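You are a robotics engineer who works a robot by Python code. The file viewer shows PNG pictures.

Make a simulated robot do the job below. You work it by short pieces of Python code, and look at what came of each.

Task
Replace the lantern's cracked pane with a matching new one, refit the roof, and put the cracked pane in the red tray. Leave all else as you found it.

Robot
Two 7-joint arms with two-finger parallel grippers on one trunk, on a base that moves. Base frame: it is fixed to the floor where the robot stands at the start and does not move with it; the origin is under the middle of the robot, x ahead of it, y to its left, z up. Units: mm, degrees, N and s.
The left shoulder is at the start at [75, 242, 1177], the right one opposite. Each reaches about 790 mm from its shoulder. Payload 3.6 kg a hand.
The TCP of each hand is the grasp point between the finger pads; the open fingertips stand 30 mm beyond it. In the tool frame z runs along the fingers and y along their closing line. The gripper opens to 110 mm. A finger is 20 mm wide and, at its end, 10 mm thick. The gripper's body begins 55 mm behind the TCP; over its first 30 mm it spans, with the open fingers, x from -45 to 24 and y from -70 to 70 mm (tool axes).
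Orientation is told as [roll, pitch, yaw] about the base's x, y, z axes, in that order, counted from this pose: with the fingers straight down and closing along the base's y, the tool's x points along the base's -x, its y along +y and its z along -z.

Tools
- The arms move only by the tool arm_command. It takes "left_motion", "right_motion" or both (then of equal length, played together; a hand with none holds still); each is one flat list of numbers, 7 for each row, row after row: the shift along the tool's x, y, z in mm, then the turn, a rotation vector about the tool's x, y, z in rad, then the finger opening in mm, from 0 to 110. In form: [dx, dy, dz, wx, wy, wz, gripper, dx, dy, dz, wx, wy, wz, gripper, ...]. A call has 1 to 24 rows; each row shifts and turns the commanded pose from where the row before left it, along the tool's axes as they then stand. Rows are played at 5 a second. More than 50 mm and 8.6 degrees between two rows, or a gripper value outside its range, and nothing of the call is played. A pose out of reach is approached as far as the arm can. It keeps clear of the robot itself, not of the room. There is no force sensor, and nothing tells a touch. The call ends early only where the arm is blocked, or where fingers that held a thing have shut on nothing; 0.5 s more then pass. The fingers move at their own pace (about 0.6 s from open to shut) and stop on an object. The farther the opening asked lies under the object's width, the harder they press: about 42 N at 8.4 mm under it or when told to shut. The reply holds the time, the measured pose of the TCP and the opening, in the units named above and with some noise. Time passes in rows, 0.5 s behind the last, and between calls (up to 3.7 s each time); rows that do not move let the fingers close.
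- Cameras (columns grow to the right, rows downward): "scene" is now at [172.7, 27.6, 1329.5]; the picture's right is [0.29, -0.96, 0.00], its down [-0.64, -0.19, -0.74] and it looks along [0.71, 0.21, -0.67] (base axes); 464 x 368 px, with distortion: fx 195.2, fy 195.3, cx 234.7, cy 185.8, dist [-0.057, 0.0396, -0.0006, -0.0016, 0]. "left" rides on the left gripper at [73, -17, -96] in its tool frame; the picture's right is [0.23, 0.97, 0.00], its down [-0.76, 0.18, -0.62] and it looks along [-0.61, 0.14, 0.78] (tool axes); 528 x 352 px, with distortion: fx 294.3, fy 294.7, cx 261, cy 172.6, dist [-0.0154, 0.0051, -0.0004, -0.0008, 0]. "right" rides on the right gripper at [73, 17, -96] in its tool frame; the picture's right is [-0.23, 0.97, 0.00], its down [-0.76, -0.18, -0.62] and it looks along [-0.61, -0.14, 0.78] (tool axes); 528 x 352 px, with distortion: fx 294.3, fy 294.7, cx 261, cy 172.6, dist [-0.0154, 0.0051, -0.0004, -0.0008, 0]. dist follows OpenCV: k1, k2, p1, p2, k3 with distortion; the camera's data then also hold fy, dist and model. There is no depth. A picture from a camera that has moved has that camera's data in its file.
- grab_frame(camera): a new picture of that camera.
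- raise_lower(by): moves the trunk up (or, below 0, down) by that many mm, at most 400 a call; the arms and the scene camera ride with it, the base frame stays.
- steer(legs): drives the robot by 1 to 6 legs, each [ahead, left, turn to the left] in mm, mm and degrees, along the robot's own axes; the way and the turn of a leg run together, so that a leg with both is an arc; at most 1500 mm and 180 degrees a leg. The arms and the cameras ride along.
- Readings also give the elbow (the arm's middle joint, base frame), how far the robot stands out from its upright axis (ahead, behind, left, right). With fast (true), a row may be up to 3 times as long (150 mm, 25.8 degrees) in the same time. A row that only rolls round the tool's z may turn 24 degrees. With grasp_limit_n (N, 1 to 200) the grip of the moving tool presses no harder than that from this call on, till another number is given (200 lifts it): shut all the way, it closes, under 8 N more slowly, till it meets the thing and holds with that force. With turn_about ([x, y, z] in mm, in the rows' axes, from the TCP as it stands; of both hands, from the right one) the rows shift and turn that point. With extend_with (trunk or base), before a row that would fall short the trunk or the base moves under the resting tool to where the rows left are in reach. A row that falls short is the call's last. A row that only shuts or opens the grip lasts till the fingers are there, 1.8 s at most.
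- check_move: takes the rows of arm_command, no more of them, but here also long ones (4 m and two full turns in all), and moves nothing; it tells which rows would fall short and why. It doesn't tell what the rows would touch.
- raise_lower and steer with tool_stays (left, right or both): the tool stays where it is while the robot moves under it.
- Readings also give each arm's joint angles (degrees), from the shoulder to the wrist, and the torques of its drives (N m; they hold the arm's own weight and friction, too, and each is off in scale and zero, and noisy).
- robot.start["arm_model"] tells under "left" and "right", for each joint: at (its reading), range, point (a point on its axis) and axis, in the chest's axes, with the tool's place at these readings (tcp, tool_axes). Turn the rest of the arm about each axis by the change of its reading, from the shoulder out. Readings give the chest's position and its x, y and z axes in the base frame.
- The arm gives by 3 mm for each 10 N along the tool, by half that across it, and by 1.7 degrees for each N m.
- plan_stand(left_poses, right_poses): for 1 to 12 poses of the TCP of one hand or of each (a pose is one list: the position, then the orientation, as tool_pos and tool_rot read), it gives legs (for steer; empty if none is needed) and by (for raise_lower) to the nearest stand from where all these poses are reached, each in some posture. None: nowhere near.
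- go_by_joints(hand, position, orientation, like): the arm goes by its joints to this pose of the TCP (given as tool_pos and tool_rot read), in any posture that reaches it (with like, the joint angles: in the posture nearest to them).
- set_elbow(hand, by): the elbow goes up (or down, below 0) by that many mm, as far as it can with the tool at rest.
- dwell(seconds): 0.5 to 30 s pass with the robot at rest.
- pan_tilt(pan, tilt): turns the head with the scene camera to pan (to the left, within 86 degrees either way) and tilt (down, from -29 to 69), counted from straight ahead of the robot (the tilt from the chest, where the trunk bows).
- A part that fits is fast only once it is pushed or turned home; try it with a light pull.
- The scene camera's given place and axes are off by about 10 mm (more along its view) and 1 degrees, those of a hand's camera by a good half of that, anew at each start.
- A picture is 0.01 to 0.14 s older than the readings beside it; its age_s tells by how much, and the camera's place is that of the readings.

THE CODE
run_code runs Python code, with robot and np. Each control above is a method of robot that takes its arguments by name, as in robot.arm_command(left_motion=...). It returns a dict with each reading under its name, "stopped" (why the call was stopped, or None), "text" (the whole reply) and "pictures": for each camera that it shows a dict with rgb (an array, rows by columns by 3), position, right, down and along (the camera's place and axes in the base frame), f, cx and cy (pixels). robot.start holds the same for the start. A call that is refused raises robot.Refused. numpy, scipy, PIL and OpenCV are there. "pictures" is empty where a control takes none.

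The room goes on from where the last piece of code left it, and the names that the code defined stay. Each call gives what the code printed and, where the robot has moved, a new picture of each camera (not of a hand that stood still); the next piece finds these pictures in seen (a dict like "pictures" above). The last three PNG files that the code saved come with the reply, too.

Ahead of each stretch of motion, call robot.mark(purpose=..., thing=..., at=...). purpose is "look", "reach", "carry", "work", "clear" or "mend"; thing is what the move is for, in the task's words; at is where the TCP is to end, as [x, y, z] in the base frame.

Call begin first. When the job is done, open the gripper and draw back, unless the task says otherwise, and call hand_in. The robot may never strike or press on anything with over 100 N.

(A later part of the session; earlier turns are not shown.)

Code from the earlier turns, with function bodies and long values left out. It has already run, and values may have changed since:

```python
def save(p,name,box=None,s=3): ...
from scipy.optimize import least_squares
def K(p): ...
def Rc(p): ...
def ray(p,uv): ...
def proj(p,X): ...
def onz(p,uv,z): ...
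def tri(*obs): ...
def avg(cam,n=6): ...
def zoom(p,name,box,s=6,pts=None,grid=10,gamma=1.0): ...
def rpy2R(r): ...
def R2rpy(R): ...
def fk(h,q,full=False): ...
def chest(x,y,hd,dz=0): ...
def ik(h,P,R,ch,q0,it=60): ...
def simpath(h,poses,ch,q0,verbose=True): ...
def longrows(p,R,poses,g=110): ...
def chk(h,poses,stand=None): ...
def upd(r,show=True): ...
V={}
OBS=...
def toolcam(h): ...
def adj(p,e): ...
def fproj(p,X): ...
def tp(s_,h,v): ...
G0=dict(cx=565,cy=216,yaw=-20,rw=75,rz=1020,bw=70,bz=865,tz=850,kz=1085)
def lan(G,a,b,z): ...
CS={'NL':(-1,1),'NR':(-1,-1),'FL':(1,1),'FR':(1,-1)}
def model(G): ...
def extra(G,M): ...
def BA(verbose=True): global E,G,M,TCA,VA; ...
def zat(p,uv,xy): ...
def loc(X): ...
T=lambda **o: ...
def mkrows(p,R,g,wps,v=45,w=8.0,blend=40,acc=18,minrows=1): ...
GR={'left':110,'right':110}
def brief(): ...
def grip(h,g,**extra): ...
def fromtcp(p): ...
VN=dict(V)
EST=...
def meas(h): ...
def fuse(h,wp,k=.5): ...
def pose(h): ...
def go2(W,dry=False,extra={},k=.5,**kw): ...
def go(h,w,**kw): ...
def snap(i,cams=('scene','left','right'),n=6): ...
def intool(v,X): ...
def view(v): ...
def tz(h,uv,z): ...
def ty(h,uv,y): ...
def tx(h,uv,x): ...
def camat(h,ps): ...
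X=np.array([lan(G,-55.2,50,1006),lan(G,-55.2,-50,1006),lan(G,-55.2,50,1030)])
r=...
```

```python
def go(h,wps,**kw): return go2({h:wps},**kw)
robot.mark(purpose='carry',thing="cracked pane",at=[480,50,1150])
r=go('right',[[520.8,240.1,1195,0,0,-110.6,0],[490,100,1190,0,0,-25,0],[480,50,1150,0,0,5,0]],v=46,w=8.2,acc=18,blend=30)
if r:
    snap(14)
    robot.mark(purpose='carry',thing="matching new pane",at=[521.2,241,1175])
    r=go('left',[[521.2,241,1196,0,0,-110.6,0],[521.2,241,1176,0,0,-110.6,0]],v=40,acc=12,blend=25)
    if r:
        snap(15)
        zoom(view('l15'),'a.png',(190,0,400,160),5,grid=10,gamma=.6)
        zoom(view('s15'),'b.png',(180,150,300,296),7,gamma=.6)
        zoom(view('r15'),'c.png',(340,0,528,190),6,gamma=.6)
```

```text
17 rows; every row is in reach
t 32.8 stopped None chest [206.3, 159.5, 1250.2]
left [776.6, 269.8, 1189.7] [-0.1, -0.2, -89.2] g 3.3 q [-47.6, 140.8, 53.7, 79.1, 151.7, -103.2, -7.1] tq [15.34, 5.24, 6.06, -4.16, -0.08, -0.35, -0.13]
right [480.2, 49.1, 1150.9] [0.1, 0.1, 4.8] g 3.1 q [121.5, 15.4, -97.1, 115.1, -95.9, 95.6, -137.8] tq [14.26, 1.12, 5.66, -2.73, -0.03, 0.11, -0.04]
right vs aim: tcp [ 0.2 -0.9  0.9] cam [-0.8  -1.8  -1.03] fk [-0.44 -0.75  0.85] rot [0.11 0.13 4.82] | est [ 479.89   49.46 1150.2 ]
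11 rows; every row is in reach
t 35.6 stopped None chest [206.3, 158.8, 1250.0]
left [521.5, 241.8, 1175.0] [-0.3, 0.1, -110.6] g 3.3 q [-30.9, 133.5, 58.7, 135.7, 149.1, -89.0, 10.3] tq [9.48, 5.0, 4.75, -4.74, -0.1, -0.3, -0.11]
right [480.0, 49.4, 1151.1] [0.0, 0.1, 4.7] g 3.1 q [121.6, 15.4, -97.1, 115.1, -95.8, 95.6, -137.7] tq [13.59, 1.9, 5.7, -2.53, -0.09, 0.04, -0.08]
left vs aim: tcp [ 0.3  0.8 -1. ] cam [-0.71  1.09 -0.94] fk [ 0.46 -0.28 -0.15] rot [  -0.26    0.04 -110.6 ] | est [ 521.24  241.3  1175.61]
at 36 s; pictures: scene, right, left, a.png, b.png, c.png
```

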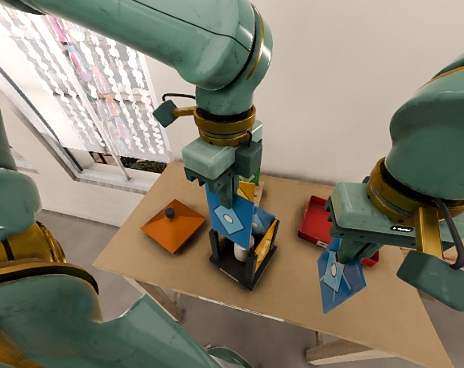

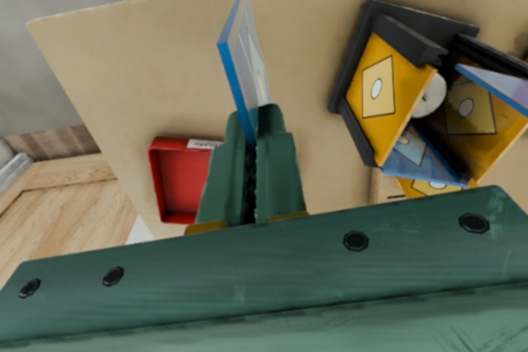

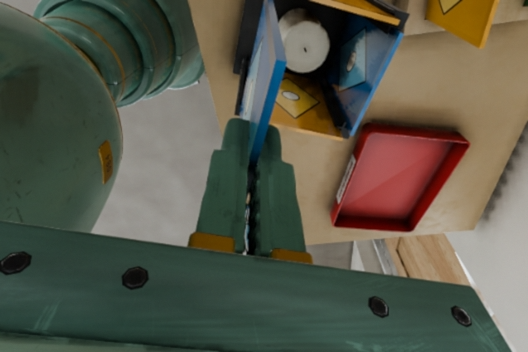

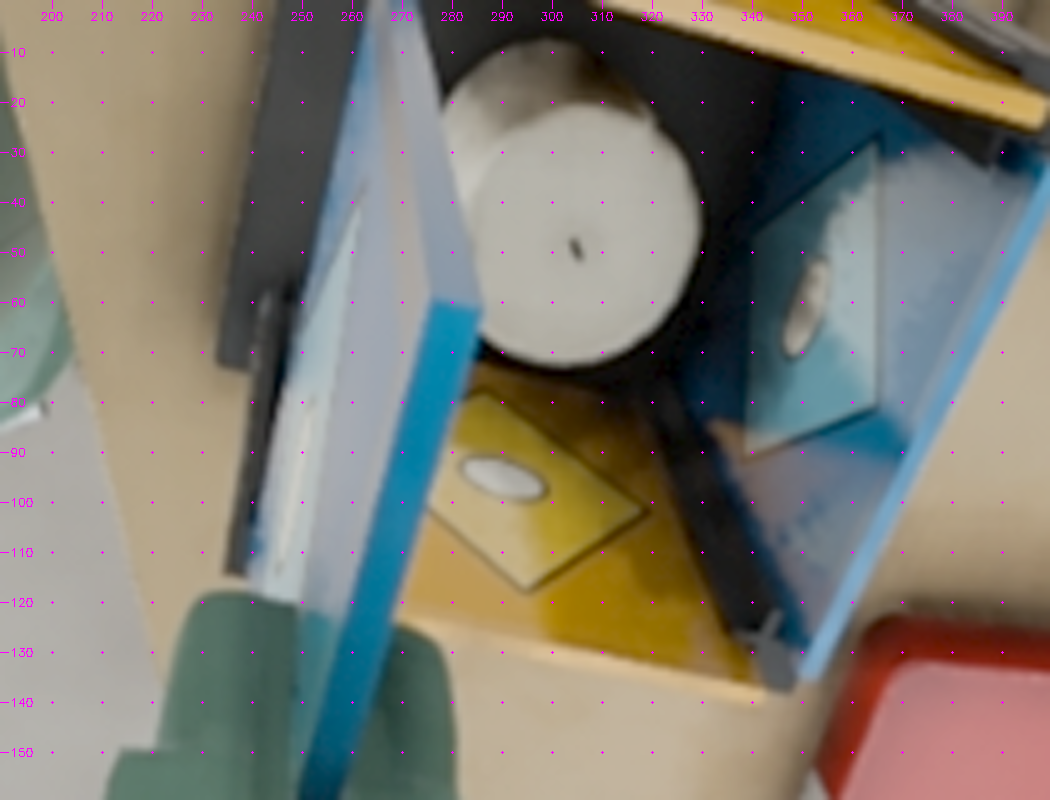

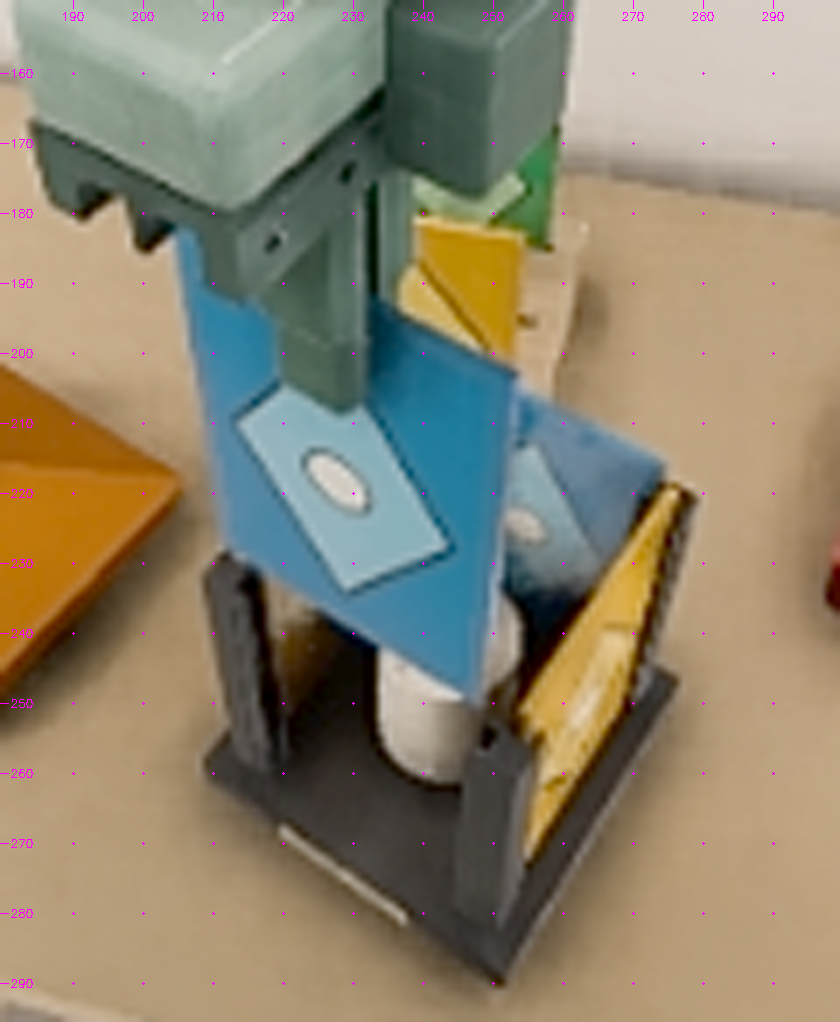

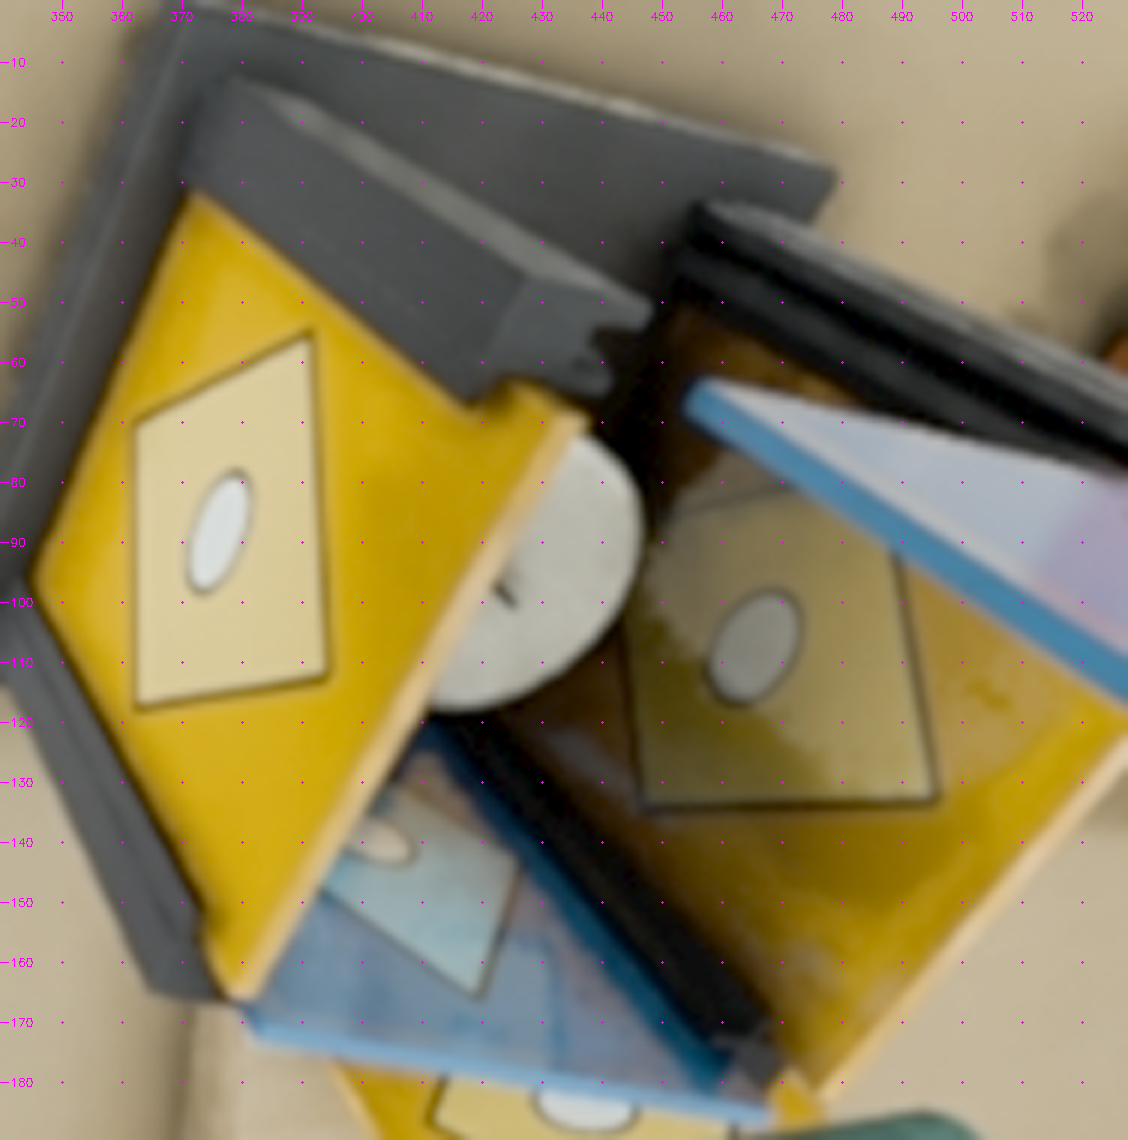

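```python
for v in('s15','l15','r15','r13','r10'): V[v]=VN[v]
G0.update(pw=61,pz=1006,sa=55,sl=50)
_m=model
def model(G):
    M=_m(G)
    for k,(a,b) in CS.items(): M['p'+k]=lan(G,a*G['pw'],b*G['pw'],G['pz'])
    M['slotR']=lan(G,-G['sa'],-G['sl'],G['pz']);M['slotL']=lan(G,-G['sa'],G['sl'],G['pz']);return M
OBS['nR']=dict(r15=(455,65),s15=(248.3,249.7),l15=(241,110.5))
OBS['slotR']=dict(r15=(437.8,57),s15=(249.7,255.7),r9=(269.7,156))
OBS['slotL']=dict(r10=(228.3,29.2),r9=(229.5,4))
OBS['pNR']=dict(r15=(428,45.5),l15=(234.3,114.3),r9=(265.3,170.5))
OBS['pFR']=dict(r15=(364.7,165),l15=(348,138),r13=(395,82),s15=(279,220.5))
OBS['pNL']=dict(s15=(208.3,232))
OBS['sN'].update(r15=(435,69),r13=(281,109.7));OBS['sF'].update(r15=(379.5,165.5),l15=(342,139),r13=(387.5,85.5),s15=(276,219))
OBS['kR'].update(r15=(382.5,171.3),l15=(351,135.3),r13=(394.3,77.6),s15=(274.5,216.3))
OBS['wick'].update(r15=(423.7,98.7),l15=(305,49.3),r13=(312.5,16),r10=(350.5,68.3))
OBS['sCi']=dict(l15=(290,95.3),r13=(319,67.8),r10=(354.5,142),r9=OBS['sC'].pop('r9'));OBS['sC']['r15']=(376.3,88)
OBS['btNL'].update(r15=(479,28.5),s15=(208.4,258.6));OBS['btFR']['s15']=(276.7,246.8);OBS['bNR']['s15']=(250.8,290.5);OBS['btNR']=dict(l15=(233,72.5));OBS['cL']['r10']=(225,41.7)
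OBS['yC'].pop('l9')
BA(False)
for k in('nR','slotR','slotL','pNR','pFR','cL','cR','sN','sF','kR','wick','sC','sCi'):print(k,loc(M[k]),{v:(fproj(VA[v],M[k])[0]-uv).round(1).tolist() for v,uv in OBS[k].items()})
print('in left tool',{k:intool('l15',M[k]) for k in('nR','slotR','slotL')})
print('pane top near',tz('left',(281,60.5),1.8),'near edge',ty('left',(269.3,0),0),'bottom edge',tz('left',(262,0),152),tz('left',(239.3,109),152))
print('bottom edge r15',[loc(onz(VA['r15'],u,M['nR'][2])) for u in[(455,65),(527,113)]])
print('bottom edge s15',[loc(onz(VA['s15'],u,M['nR'][2])) for u in[(211.7,227.5),(248.3,249.7)]])
zoom(view('l15'),'a.png',(225,85,265,130),18,gamma=.6,grid=5)
zoom(view('r15'),'b.png',(415,35,475,85),16,gamma=.5,grid=5)
```

```text
cost 53.450185572938636 255
{'cx': (572.7, 0.4), 'cy': (220.7, 0.4), 'yaw': (-20.4, 0.1), 'rw': (73.7, 0.2), 'rz': (1022.2, 0.7), 'bw': (70.4, 0.2), 'bz': (866.5, 1.2), 'tz': (852.5, 1.1), 'kz': (1083.4, 0.8), 'pw': (60.8, 0.3), 'pz': (1002.8, 0.9), 'sa': (54.9, 0.3), 'sl': (48.6, 0.3)}
{'scene': array([ 3.92, -1.99,  3.84,  0.06, -0.22,  0.67]), 'left': array([ 3.66, -3.4 ,  0.66, -0.17,  0.64, -0.16]), 'right': array([ 1.42,  3.01,  0.66, -0.09, -0.06,  0.36])}
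nR [ -55.59  -45.03 1023.66] {'r15': [0.3, 0.0], 's15': [0.1, 0.4], 'l15': [0.6, 0.1]}
slotR [ -54.87  -48.64 1002.83] {'r15': [-0.3, -0.7], 's15': [-0.1, -0.3], 'r9': [0.3, -0.3]}
slotL [ -54.87   48.64 1002.83] {'r10': [-0.0, 0.3], 'r9': [-0.1, -0.4]}
pNR [ -60.83  -60.83 1002.83] {'r15': [0.1, 0.1], 'l15': [0.0, -0.3], 'r9': [0.3, -0.1]}
pFR [  60.83  -60.83 1002.83] {'r15': [0.2, -0.0], 'l15': [-0.2, 0.2], 'r13': [0.1, 0.2], 's15': [0.3, -0.0]}
cL [ -54.69   48.55 1018.21] {'r9': [-0.3, 0.5], 's6': [0.4, -0.2], 'r10': [0.1, -0.4]}
cR [ -54.93  -48.14 1018.05] {'r9': [0.4, 0.2], 's6': [-0.4, 0.2]}
sN [ -47.9   -54.82 1017.92] {'r9': [-0.4, 0.2], 's6': [0.1, 0.0], 'r15': [-0.3, 0.6], 'r13': [-0.5, -0.4]}
sF [  48.64  -55.29 1017.86] {'r9': [0.3, -0.2], 's6': [-0.1, 0.2], 'r15': [0.1, -0.1], 'l15': [0.3, 0.1], 'r13': [-0.1, 0.4], 's15': [-0.2, 0.2]}
kR [  54.86  -48.98 1017.85] {'r9': [-0.3, 0.0], 's6': [0.2, -0.2], 'r15': [0.1, -0.0], 'l15': [-0.4, -0.2], 'r13': [0.5, -0.1], 's15': [0.1, -0.1]}
wick [ -0.07  -0.02 943.79] {'r9': [0.1, -0.1], 's6': [-0.0, -0.2], 'r15': [-0.1, -0.2], 'l15': [-0.1, 0.1], 'r13': [-0.0, -0.1], 'r10': [-0.1, 0.1]}
sC [ -0.44 -57.24 943.45] {'s0': [-0.0, -0.1], 's1': [-0.2, -0.0], 'r15': [-0.3, -0.0]}
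sCi [  0.17 -53.68 942.25] {'l15': [0.2, 0.0], 'r13': [-0.0, 0.0], 'r10': [-0.0, -0.0], 'r9': [-0.1, 0.1]}
in left tool {'nR': array([-47.66,  -0.34, 150.88]), 'slotR': array([-51.3 ,   0.47, 171.71]), 'slotL': array([ 45.99,   0.09, 171.82])}
pane top near [47.92  0.11  1.8 ] near edge [ 47.39   0.   121.5 ] bottom edge [ 42.06  -3.19 152.  ] [-47.15  -2.6  152.  ]
bottom edge r15 [array([ -55.55,  -45.28, 1023.66]), array([ -32.11,   39.97, 1023.66])]
bottom edge s15 [array([ -56.27,   51.02, 1023.66]), array([ -54.89,  -44.36, 1023.66])]
at 36 s; pictures: a.png, b.png
```

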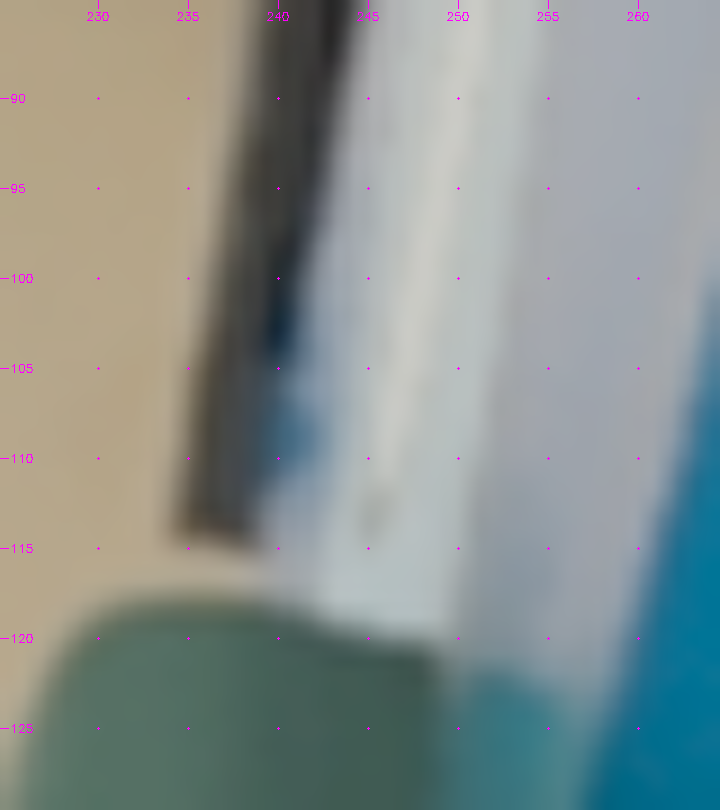

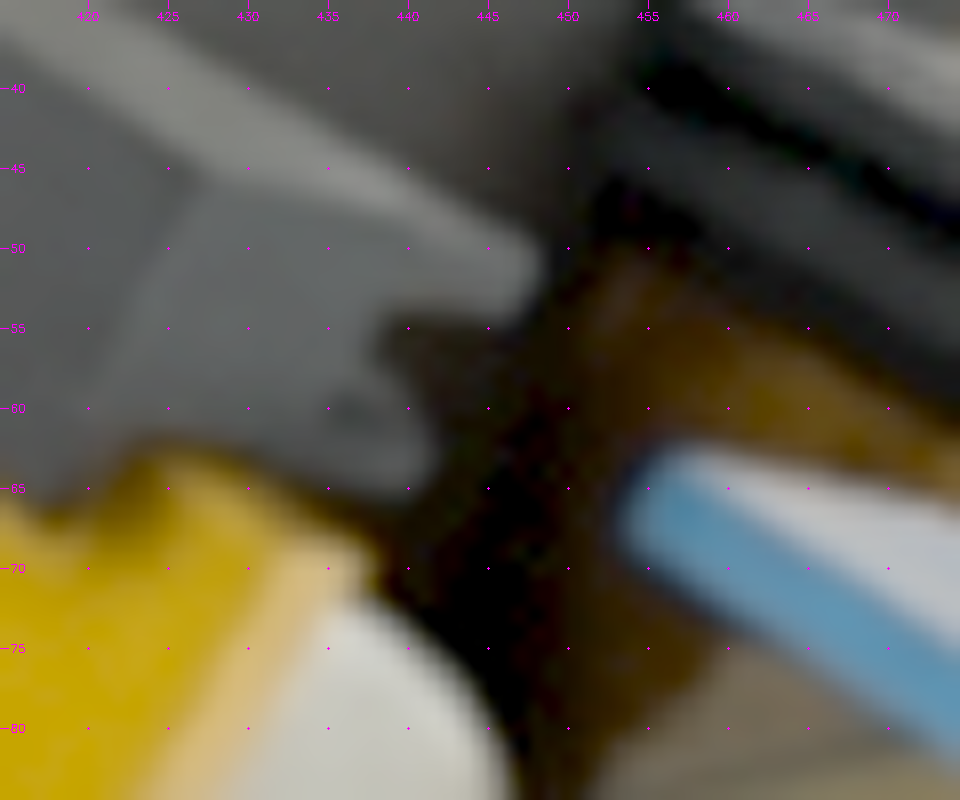

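```python
ea=lan(G,1,0,0)-lan(G,0,0,0);eb=lan(G,0,1,0)-lan(G,0,0,0);ez=np.array([0,0,1.])
print('vertical in tool',intool('l15',lan(G,-55,0,870))-intool('l15',lan(G,-55,0,1003)),R2rpy(EST['left'][1]))
def rel(h,d,g=None,rot=None,**kw):
    P,R=EST[h];return go(h,[list(P+d)+list(R2rpy(R) if rot is None else rot)+[GR[h] if g is None else g]],**kw)
robot.mark(purpose='carry',thing="matching new pane",at=[520.9,238.7,1158])
rel('left',.6*ea-2.6*eb-17*ez,v=8,acc=5,k=.2)
snap(16)
zoom(view('l16'),'a.png',(220,40,380,160),7,gamma=.6)
zoom(view('r16'),'b.png',(415,35,475,85),16,gamma=.5,grid=5)
zoom(view('s16'),'c.png',(200,210,270,275),14,gamma=.6,grid=5)
```

```text
vertical in tool [ -0.15   0.47 133.  ] [  -0.13    0.02 -110.6 ]
4 rows; every row is in reach
t 36.7 stopped None chest [206.2, 158.8, 1250.3]
left [521.4, 239.5, 1158.4] [-0.3, 0.1, -110.6] g 3.3 q [-34.3, 134.0, 59.1, 136.9, 145.0, -87.0, 11.9] tq [10.05, 3.51, 4.78, -3.84, -0.09, -0.32, -0.12]
right [480.1, 49.4, 1151.1] [0.0, 0.1, 4.7] g 3.1 q [121.5, 15.4, -97.1, 115.1, -95.9, 95.6, -137.7] tq [13.67, 1.72, 5.7, -2.52, -0.07, 0.04, -0.09]
left vs aim: tcp [ 0.5   0.85 -0.21] cam [-2.2  -0.21 -0.96] fk [-0.48 -1.39  0.68] rot [  -0.24    0.01 -110.6 ] | est [ 520.82  238.66 1158.58]
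at 37 s; pictures: scene, left, a.png, b.png, c.png
```

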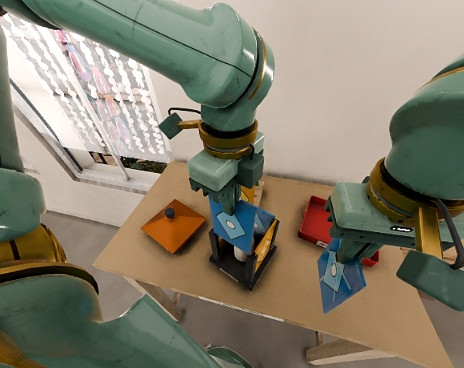

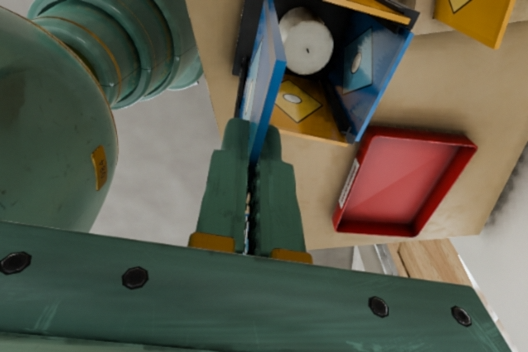

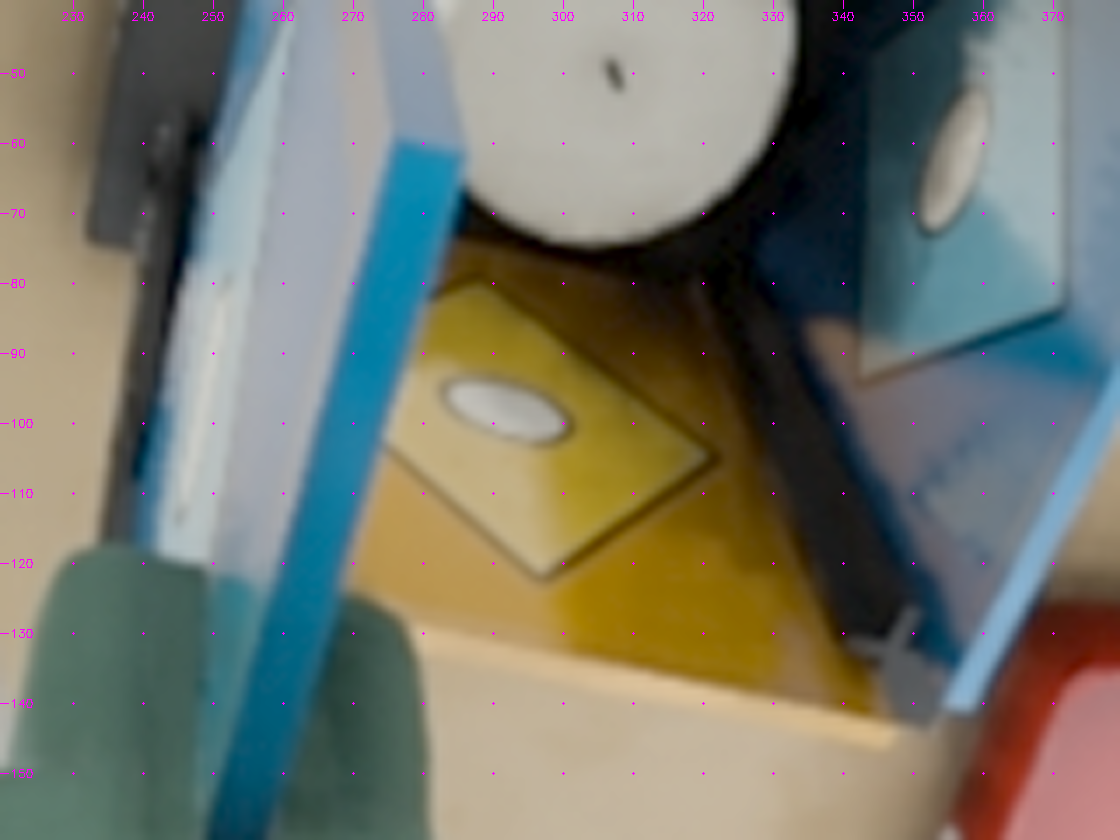

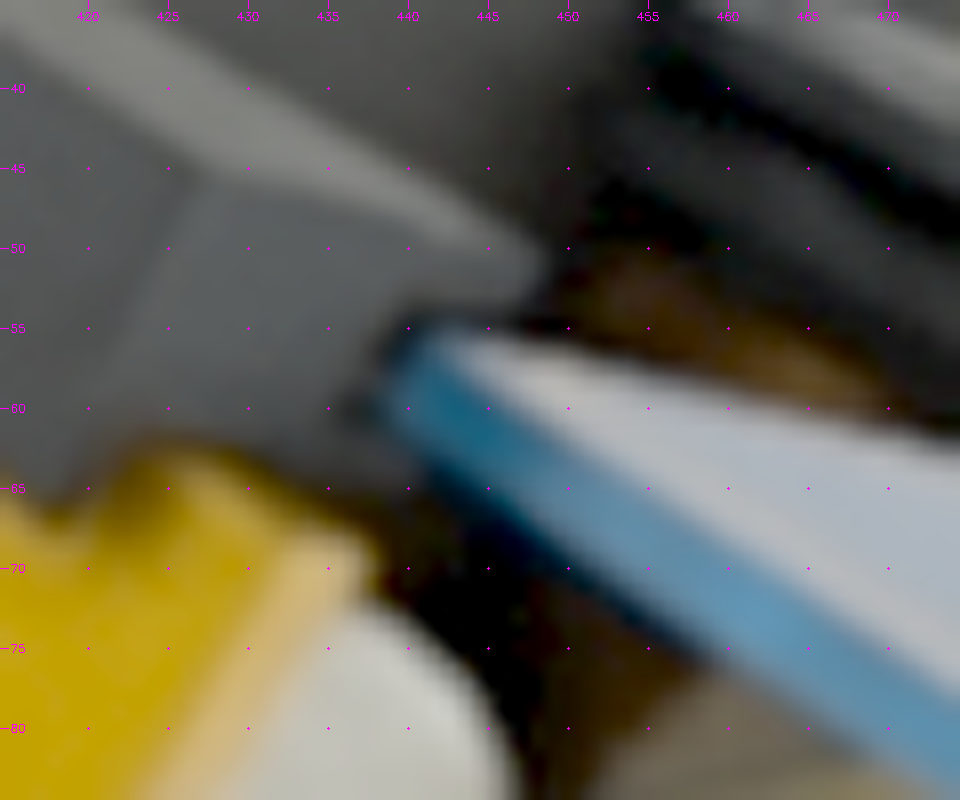

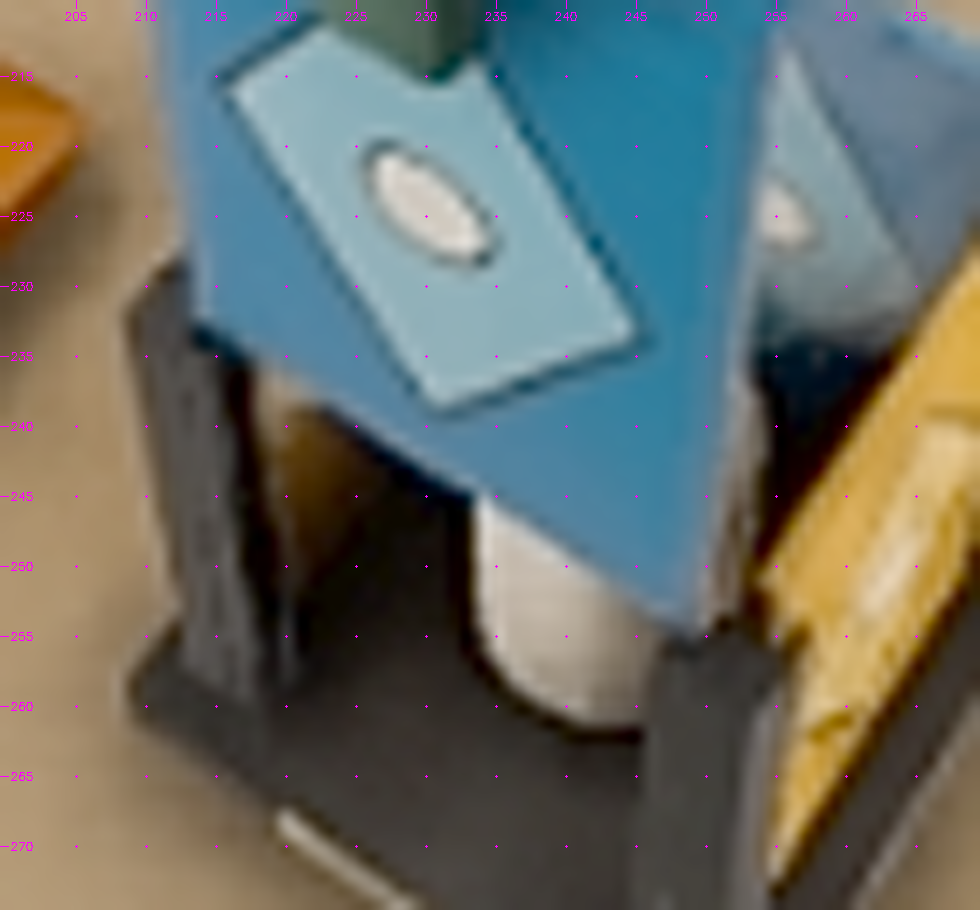

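```python
print('corner',loc(onz(VA['r15'],(440.3,57.7),1006.6)),'slot corners',[loc(onz(VA['r15'],u,1002.8)) for u in[(438.3,54.2),(434.8,60.8),(446.3,54.8)]],[loc(onz(VA['r10'],u,1002.8)) for u in[(218.7,31.3),(237.7,26.3)]])
def pnp(v,obs):
    p=adj(VN[v],E[VN[v]['cam']]);X=np.array([M[k] for k in obs]);U=np.array(list(obs.values()))
    so=least_squares(lambda e:np.r_[((fproj(adj(p,e),X)-U)/.4).ravel(),e/np.array([1.5,1.5,1.5,.1,.1,.1])],np.zeros(6));VA[v]=adj(p,so.x);print(v,'pnp',so.x,(fproj(VA[v],X)-U).round(1).tolist())
def intool(v,X):
    h=VN[v]['cam'];return Rc(TCA[h]).T@(Rc(VA[v])@(X-VA[v]['position']))+TCA[h]['position']
pnp('l16',dict(wick=(307.3,50.3),sCi=(291.8,98),kR=(356.5,141),sF=(347.3,145.6),btNR=(231.8,74.2),pFR=(353.5,143.7)))
print({k:intool('l16',M[k]) for k in('slotR','slotL','cL','cR')})
print('scene',[loc(onz(VA['s15'],u,1006.6)) for u in[(213.5,232),(249.6,254.7)]])
```

```text
corner [ -55.04  -48.28 1006.6 ] slot corners [array([ -56.53,  -48.98, 1002.8 ]), array([ -51.17,  -48.84, 1002.8 ]), array([ -57.46,  -42.27, 1002.8 ])] [array([ -58.38,   48.9 , 1002.8 ]), array([ -51.3 ,   48.84, 1002.8 ])]
l16 pnp [ 0.64 -0.7   1.24  0.05  0.01  0.09] [[0.3, -0.0], [0.2, 0.4], [-0.2, 0.1], [0.1, -0.3], [0.2, -0.4], [-0.6, 0.2]]
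{'slotR': array([-47.38,  -0.14, 154.31]), 'slotL': array([ 49.91,  -0.61, 154.27]), 'cL': array([ 49.81,  -0.46, 138.88]), 'cR': array([-46.88,  -0.23, 139.08])}
scene [array([ -55.63,   48.33, 1006.6 ]), array([ -55.2 ,  -48.58, 1006.6 ])]
at 37 s; pictures: none, as the robot has not moved
```

```python
robot.mark(purpose='work',thing="matching new pane",at=[521,239.3,1020])
P,R=EST['left'];rr=list(R2rpy(R))
go('left',[list(P+.65*eb-2*ez)+rr+[0],list(P+.65*eb-18*ez)+rr+[0]],v=4,acc=3,k=.1,blend=1)
snap(17)
zoom(view('l17'),'a.png',(220,0,380,160),6,gamma=.6)
zoom(view('r17'),'b.png',(415,35,475,85),16,gamma=.5,grid=5)
zoom(view('s17'),'c.png',(200,210,270,275),14,gamma=.6,grid=5)
```

```text
6 rows; every row is in reach
t 38.2 stopped None chest [206.2, 158.7, 1250.3]
left [521.4, 238.5, 1141.0] [-0.3, 0.1, -110.6] g 3.3 q [-36.6, 134.2, 57.7, 138.2, 140.5, -84.5, 12.5] tq [9.84, 3.48, 4.62, -3.2, -0.14, -0.21, -0.13]
right [480.1, 49.4, 1151.1] [0.0, 0.1, 4.7] g 3.1 q [121.5, 15.4, -97.1, 115.1, -95.9, 95.6, -137.7] tq [13.61, 1.72, 5.65, -2.58, -0.08, 0.01, -0.11]
left vs aim: tcp [ 0.36 -0.77  0.42] cam [-1.65  0.02  0.15] fk [-0.38 -1.32  0.41] rot [  -0.28    0.09 -110.67] | est [ 521.01  239.2  1140.61]
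at 38 s; pictures: scene, left, a.png, b.png, c.png
```

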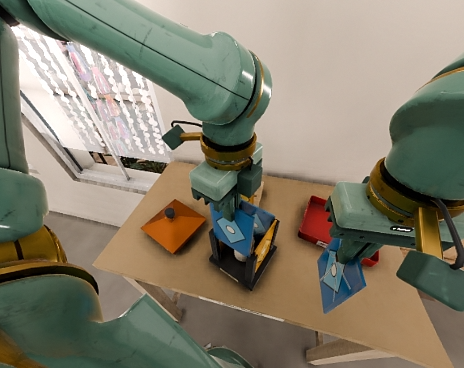

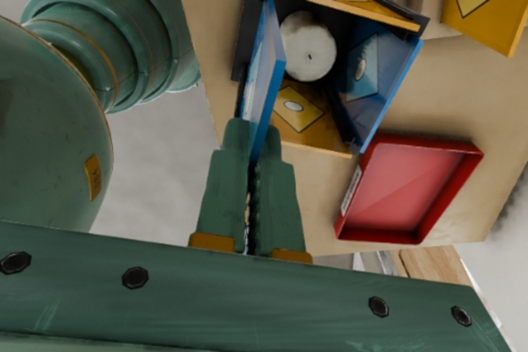

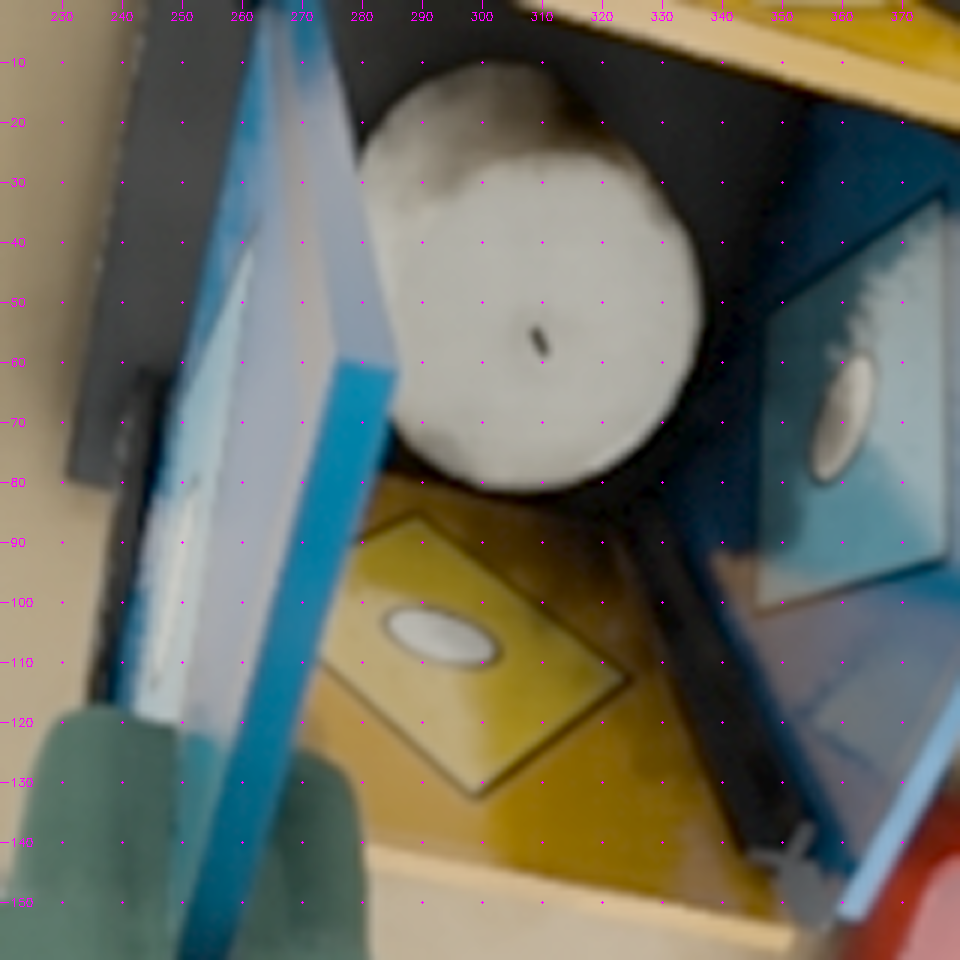

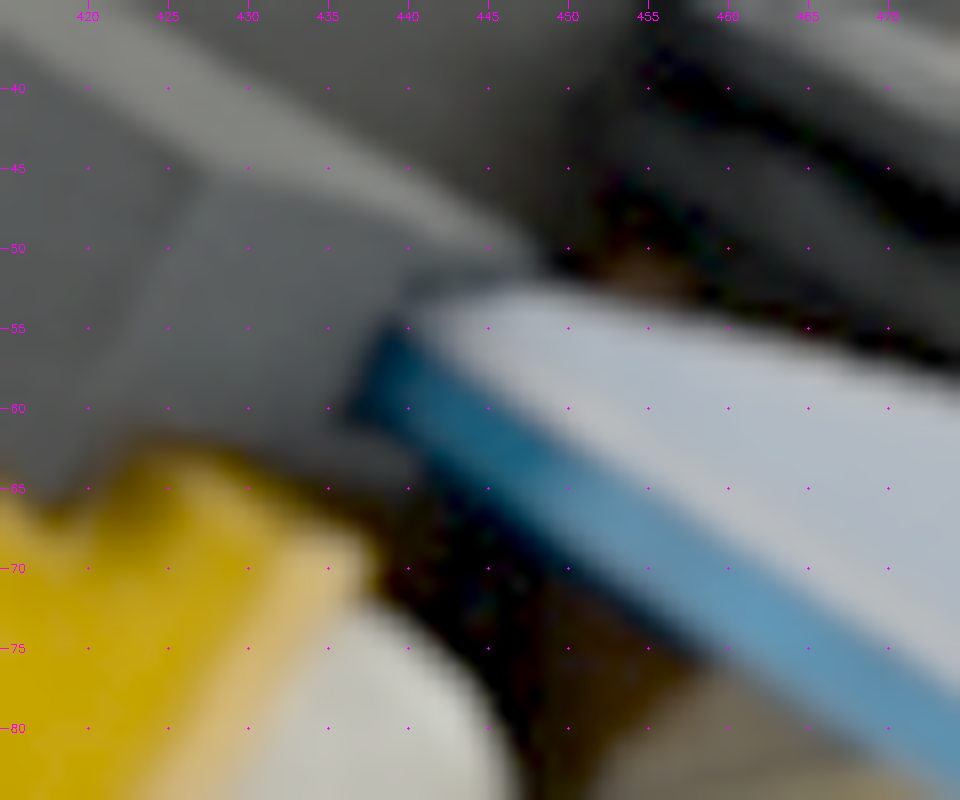

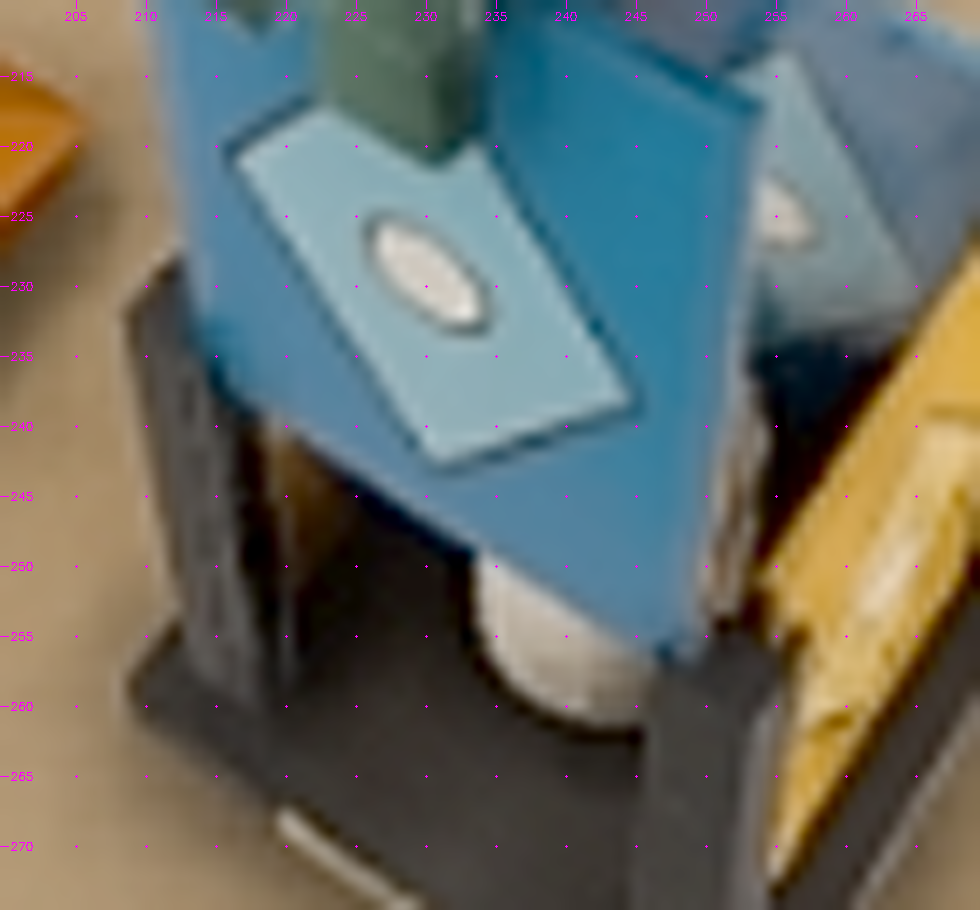

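```python
robot.mark(purpose='work',thing="matching new pane",at=[521.1,239.5,1019.3])
go('left',[[521.1,239.5,1019.3,0,0,-110.55,0]],v=18,acc=5,k=.1)
snap(18)
zoom(view('l18'),'a.png',(200,0,460,240),4,gamma=.6)
zoom(view('r18'),'b.png',(340,0,528,190),5,gamma=.6)
save(np.hstack([view(v)['rgb'][190:296,195:290] for v in('s8','s18')]),'c.png',None,6)
```

```text
11 rows; every row is in reach
t 40.6 stopped None chest [205.8, 159.9, 1249.2]
left [521.2, 238.7, 1020.0] [0.1, 0.0, -110.5] g 3.3 q [-56.2, 137.6, 49.9, 140.4, 108.3, -72.7, 21.0] tq [10.69, 2.11, 4.29, -1.72, -0.39, -0.48, -0.21]
right [479.7, 49.3, 1151.3] [0.0, 0.0, 4.7] g 3.1 q [121.5, 15.4, -97.1, 115.1, -95.9, 95.6, -137.7] tq [13.18, 1.76, 5.61, -2.48, -0.08, -0.04, -0.09]
left vs aim: tcp [ 0.1 -0.8  0.7] cam [-0.53  0.15  0.33] fk [ 0.26 -0.83  0.31] rot [   0.08    0.04 -110.51] | est [ 521.1   239.44 1019.35]
at 41 s; pictures: scene, left, a.png, b.png, c.png
```

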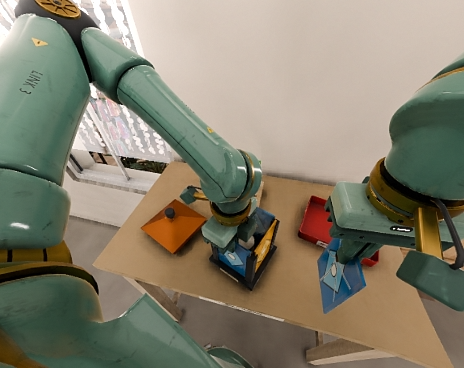

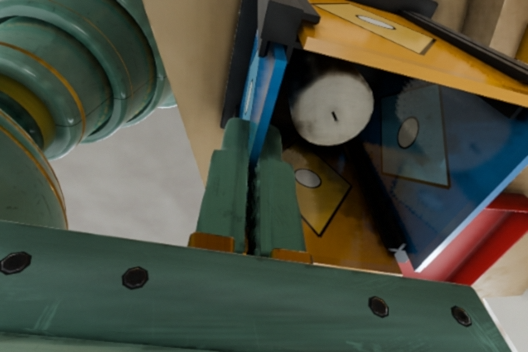

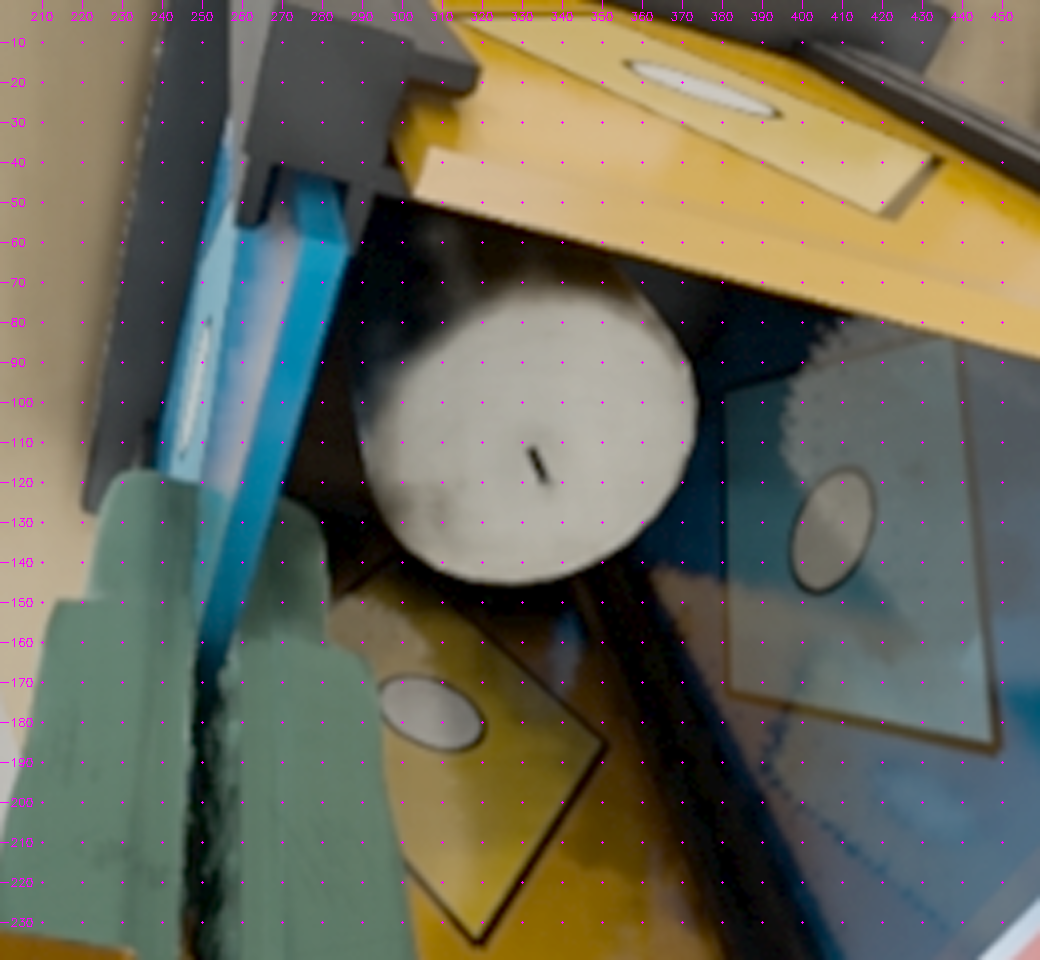

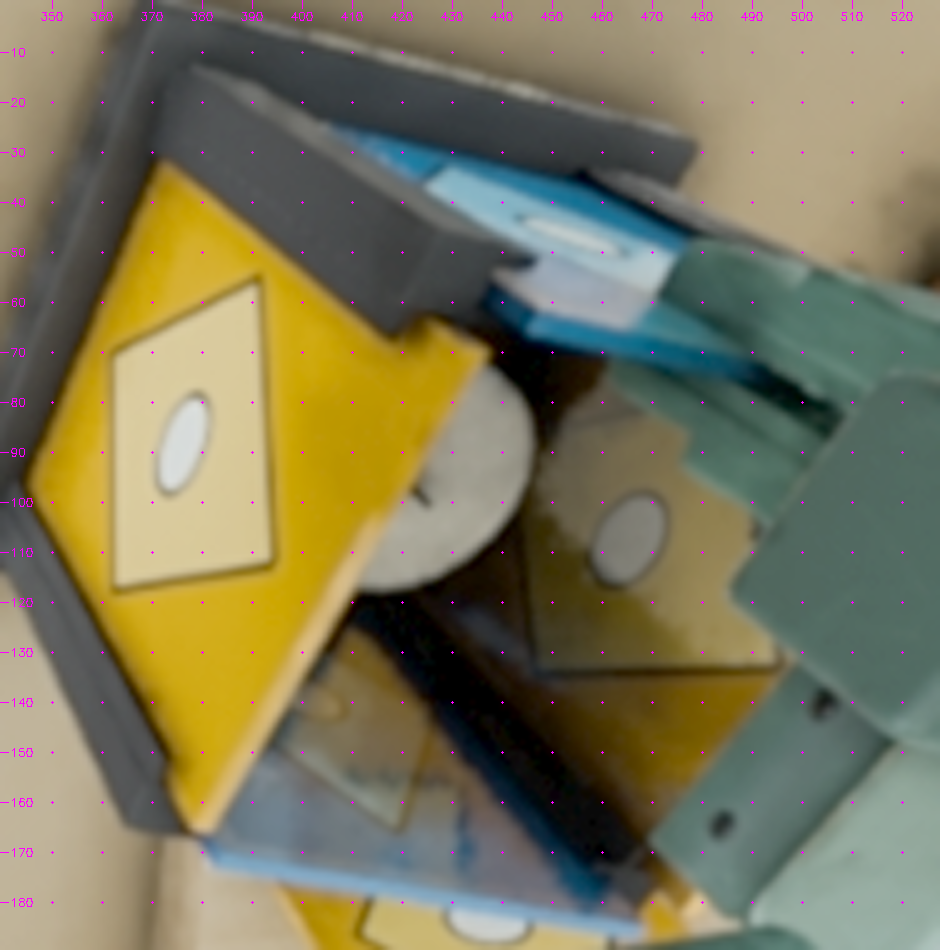

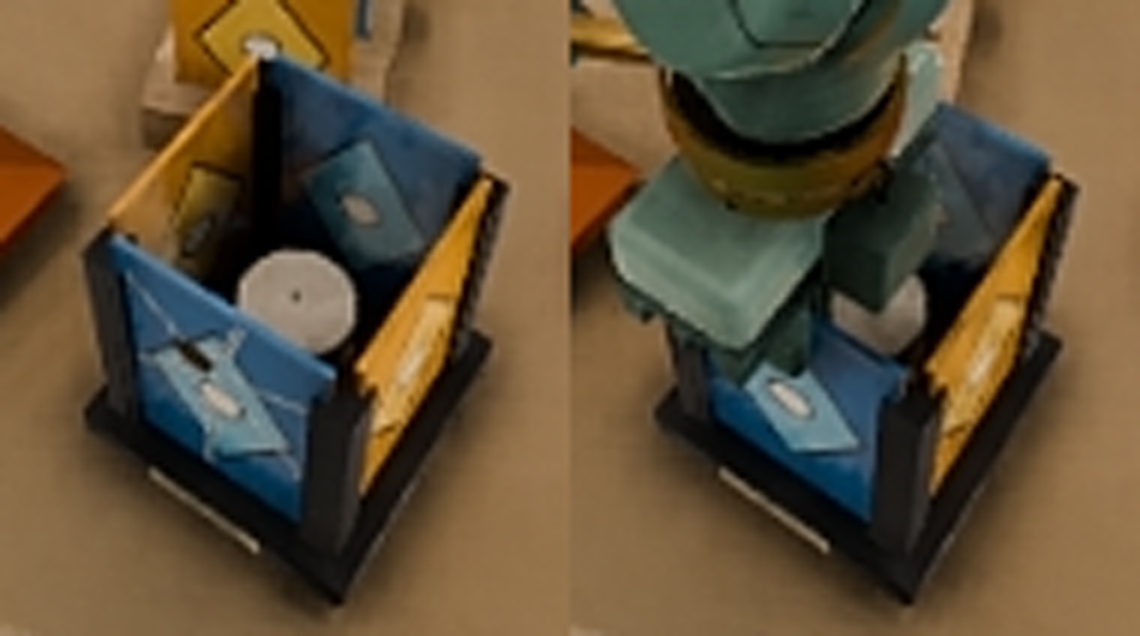

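```python
robot.mark(purpose='clear',thing="matching new pane",at=[521.1,239.5,1080])
grip('left',30)
snap(19)
robot.mark(purpose='reach',thing="roof",at=[609.1,455.6,943.8])
go('left',[[521.1,239.5,1090,0,0,-110.5,34],[609.1,455.6,1070,.15,.2,-110.4,52],[609.1,455.6,943.8,.15,.2,-110.4,52]],v=42,acc=13,blend=38,k=.3)
snap(20)
save(np.hstack([view(v)['rgb'][0:240,100:450] for v in('l4','l20')]),'a.png',None,2)
zoom(view('r20'),'b.png',(340,0,528,190),5,gamma=.6)
zoom(view('s20'),'c.png',(195,190,295,296),8,gamma=.6)
```

```text
t 41.1 stopped None chest [206.3, 159.9, 1249.1]
left [521.8, 237.2, 1019.2] [0.0, 0.0, -110.5] g 30.1 q [-56.3, 137.6, 49.9, 140.3, 108.3, -72.6, 20.9] tq [11.41, 3.14, 4.71, -0.63, -0.06, -0.4, -0.09]
right [480.0, 49.3, 1151.1] [0.0, 0.1, 4.7] g 3.1 q [121.5, 15.4, -97.1, 115.1, -95.9, 95.6, -137.7] tq [13.91, 1.86, 5.78, -2.63, -0.08, 0.03, -0.09]
14 rows; every row is in reach
t 44.6 stopped None chest [205.9, 160.2, 1249.2]
left [610.3, 455.8, 941.7] [0.3, 0.4, -110.3] g 50.9 q [-38.2, 89.1, 20.3, 124.7, 99.4, -84.5, -28.9] tq [6.99, 10.45, 5.7, 0.72, -0.09, -0.42, -0.12]
right [480.1, 49.3, 1151.1] [0.0, 0.1, 4.7] g 3.1 q [121.6, 15.4, -97.1, 115.1, -95.8, 95.7, -137.7] tq [13.52, 2.11, 5.72, -2.57, -0.05, 0.03, -0.12]
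left vs aim: tcp [ 1.2  0.2 -2.1] cam [-1.06  0.47 -0.89] fk [ 0.83  0.24 -0.78] rot [   0.29    0.39 -110.31] | est [609.26 455.68 943.36]
at 45 s; pictures: scene, left, a.png, b.png, c.png
```

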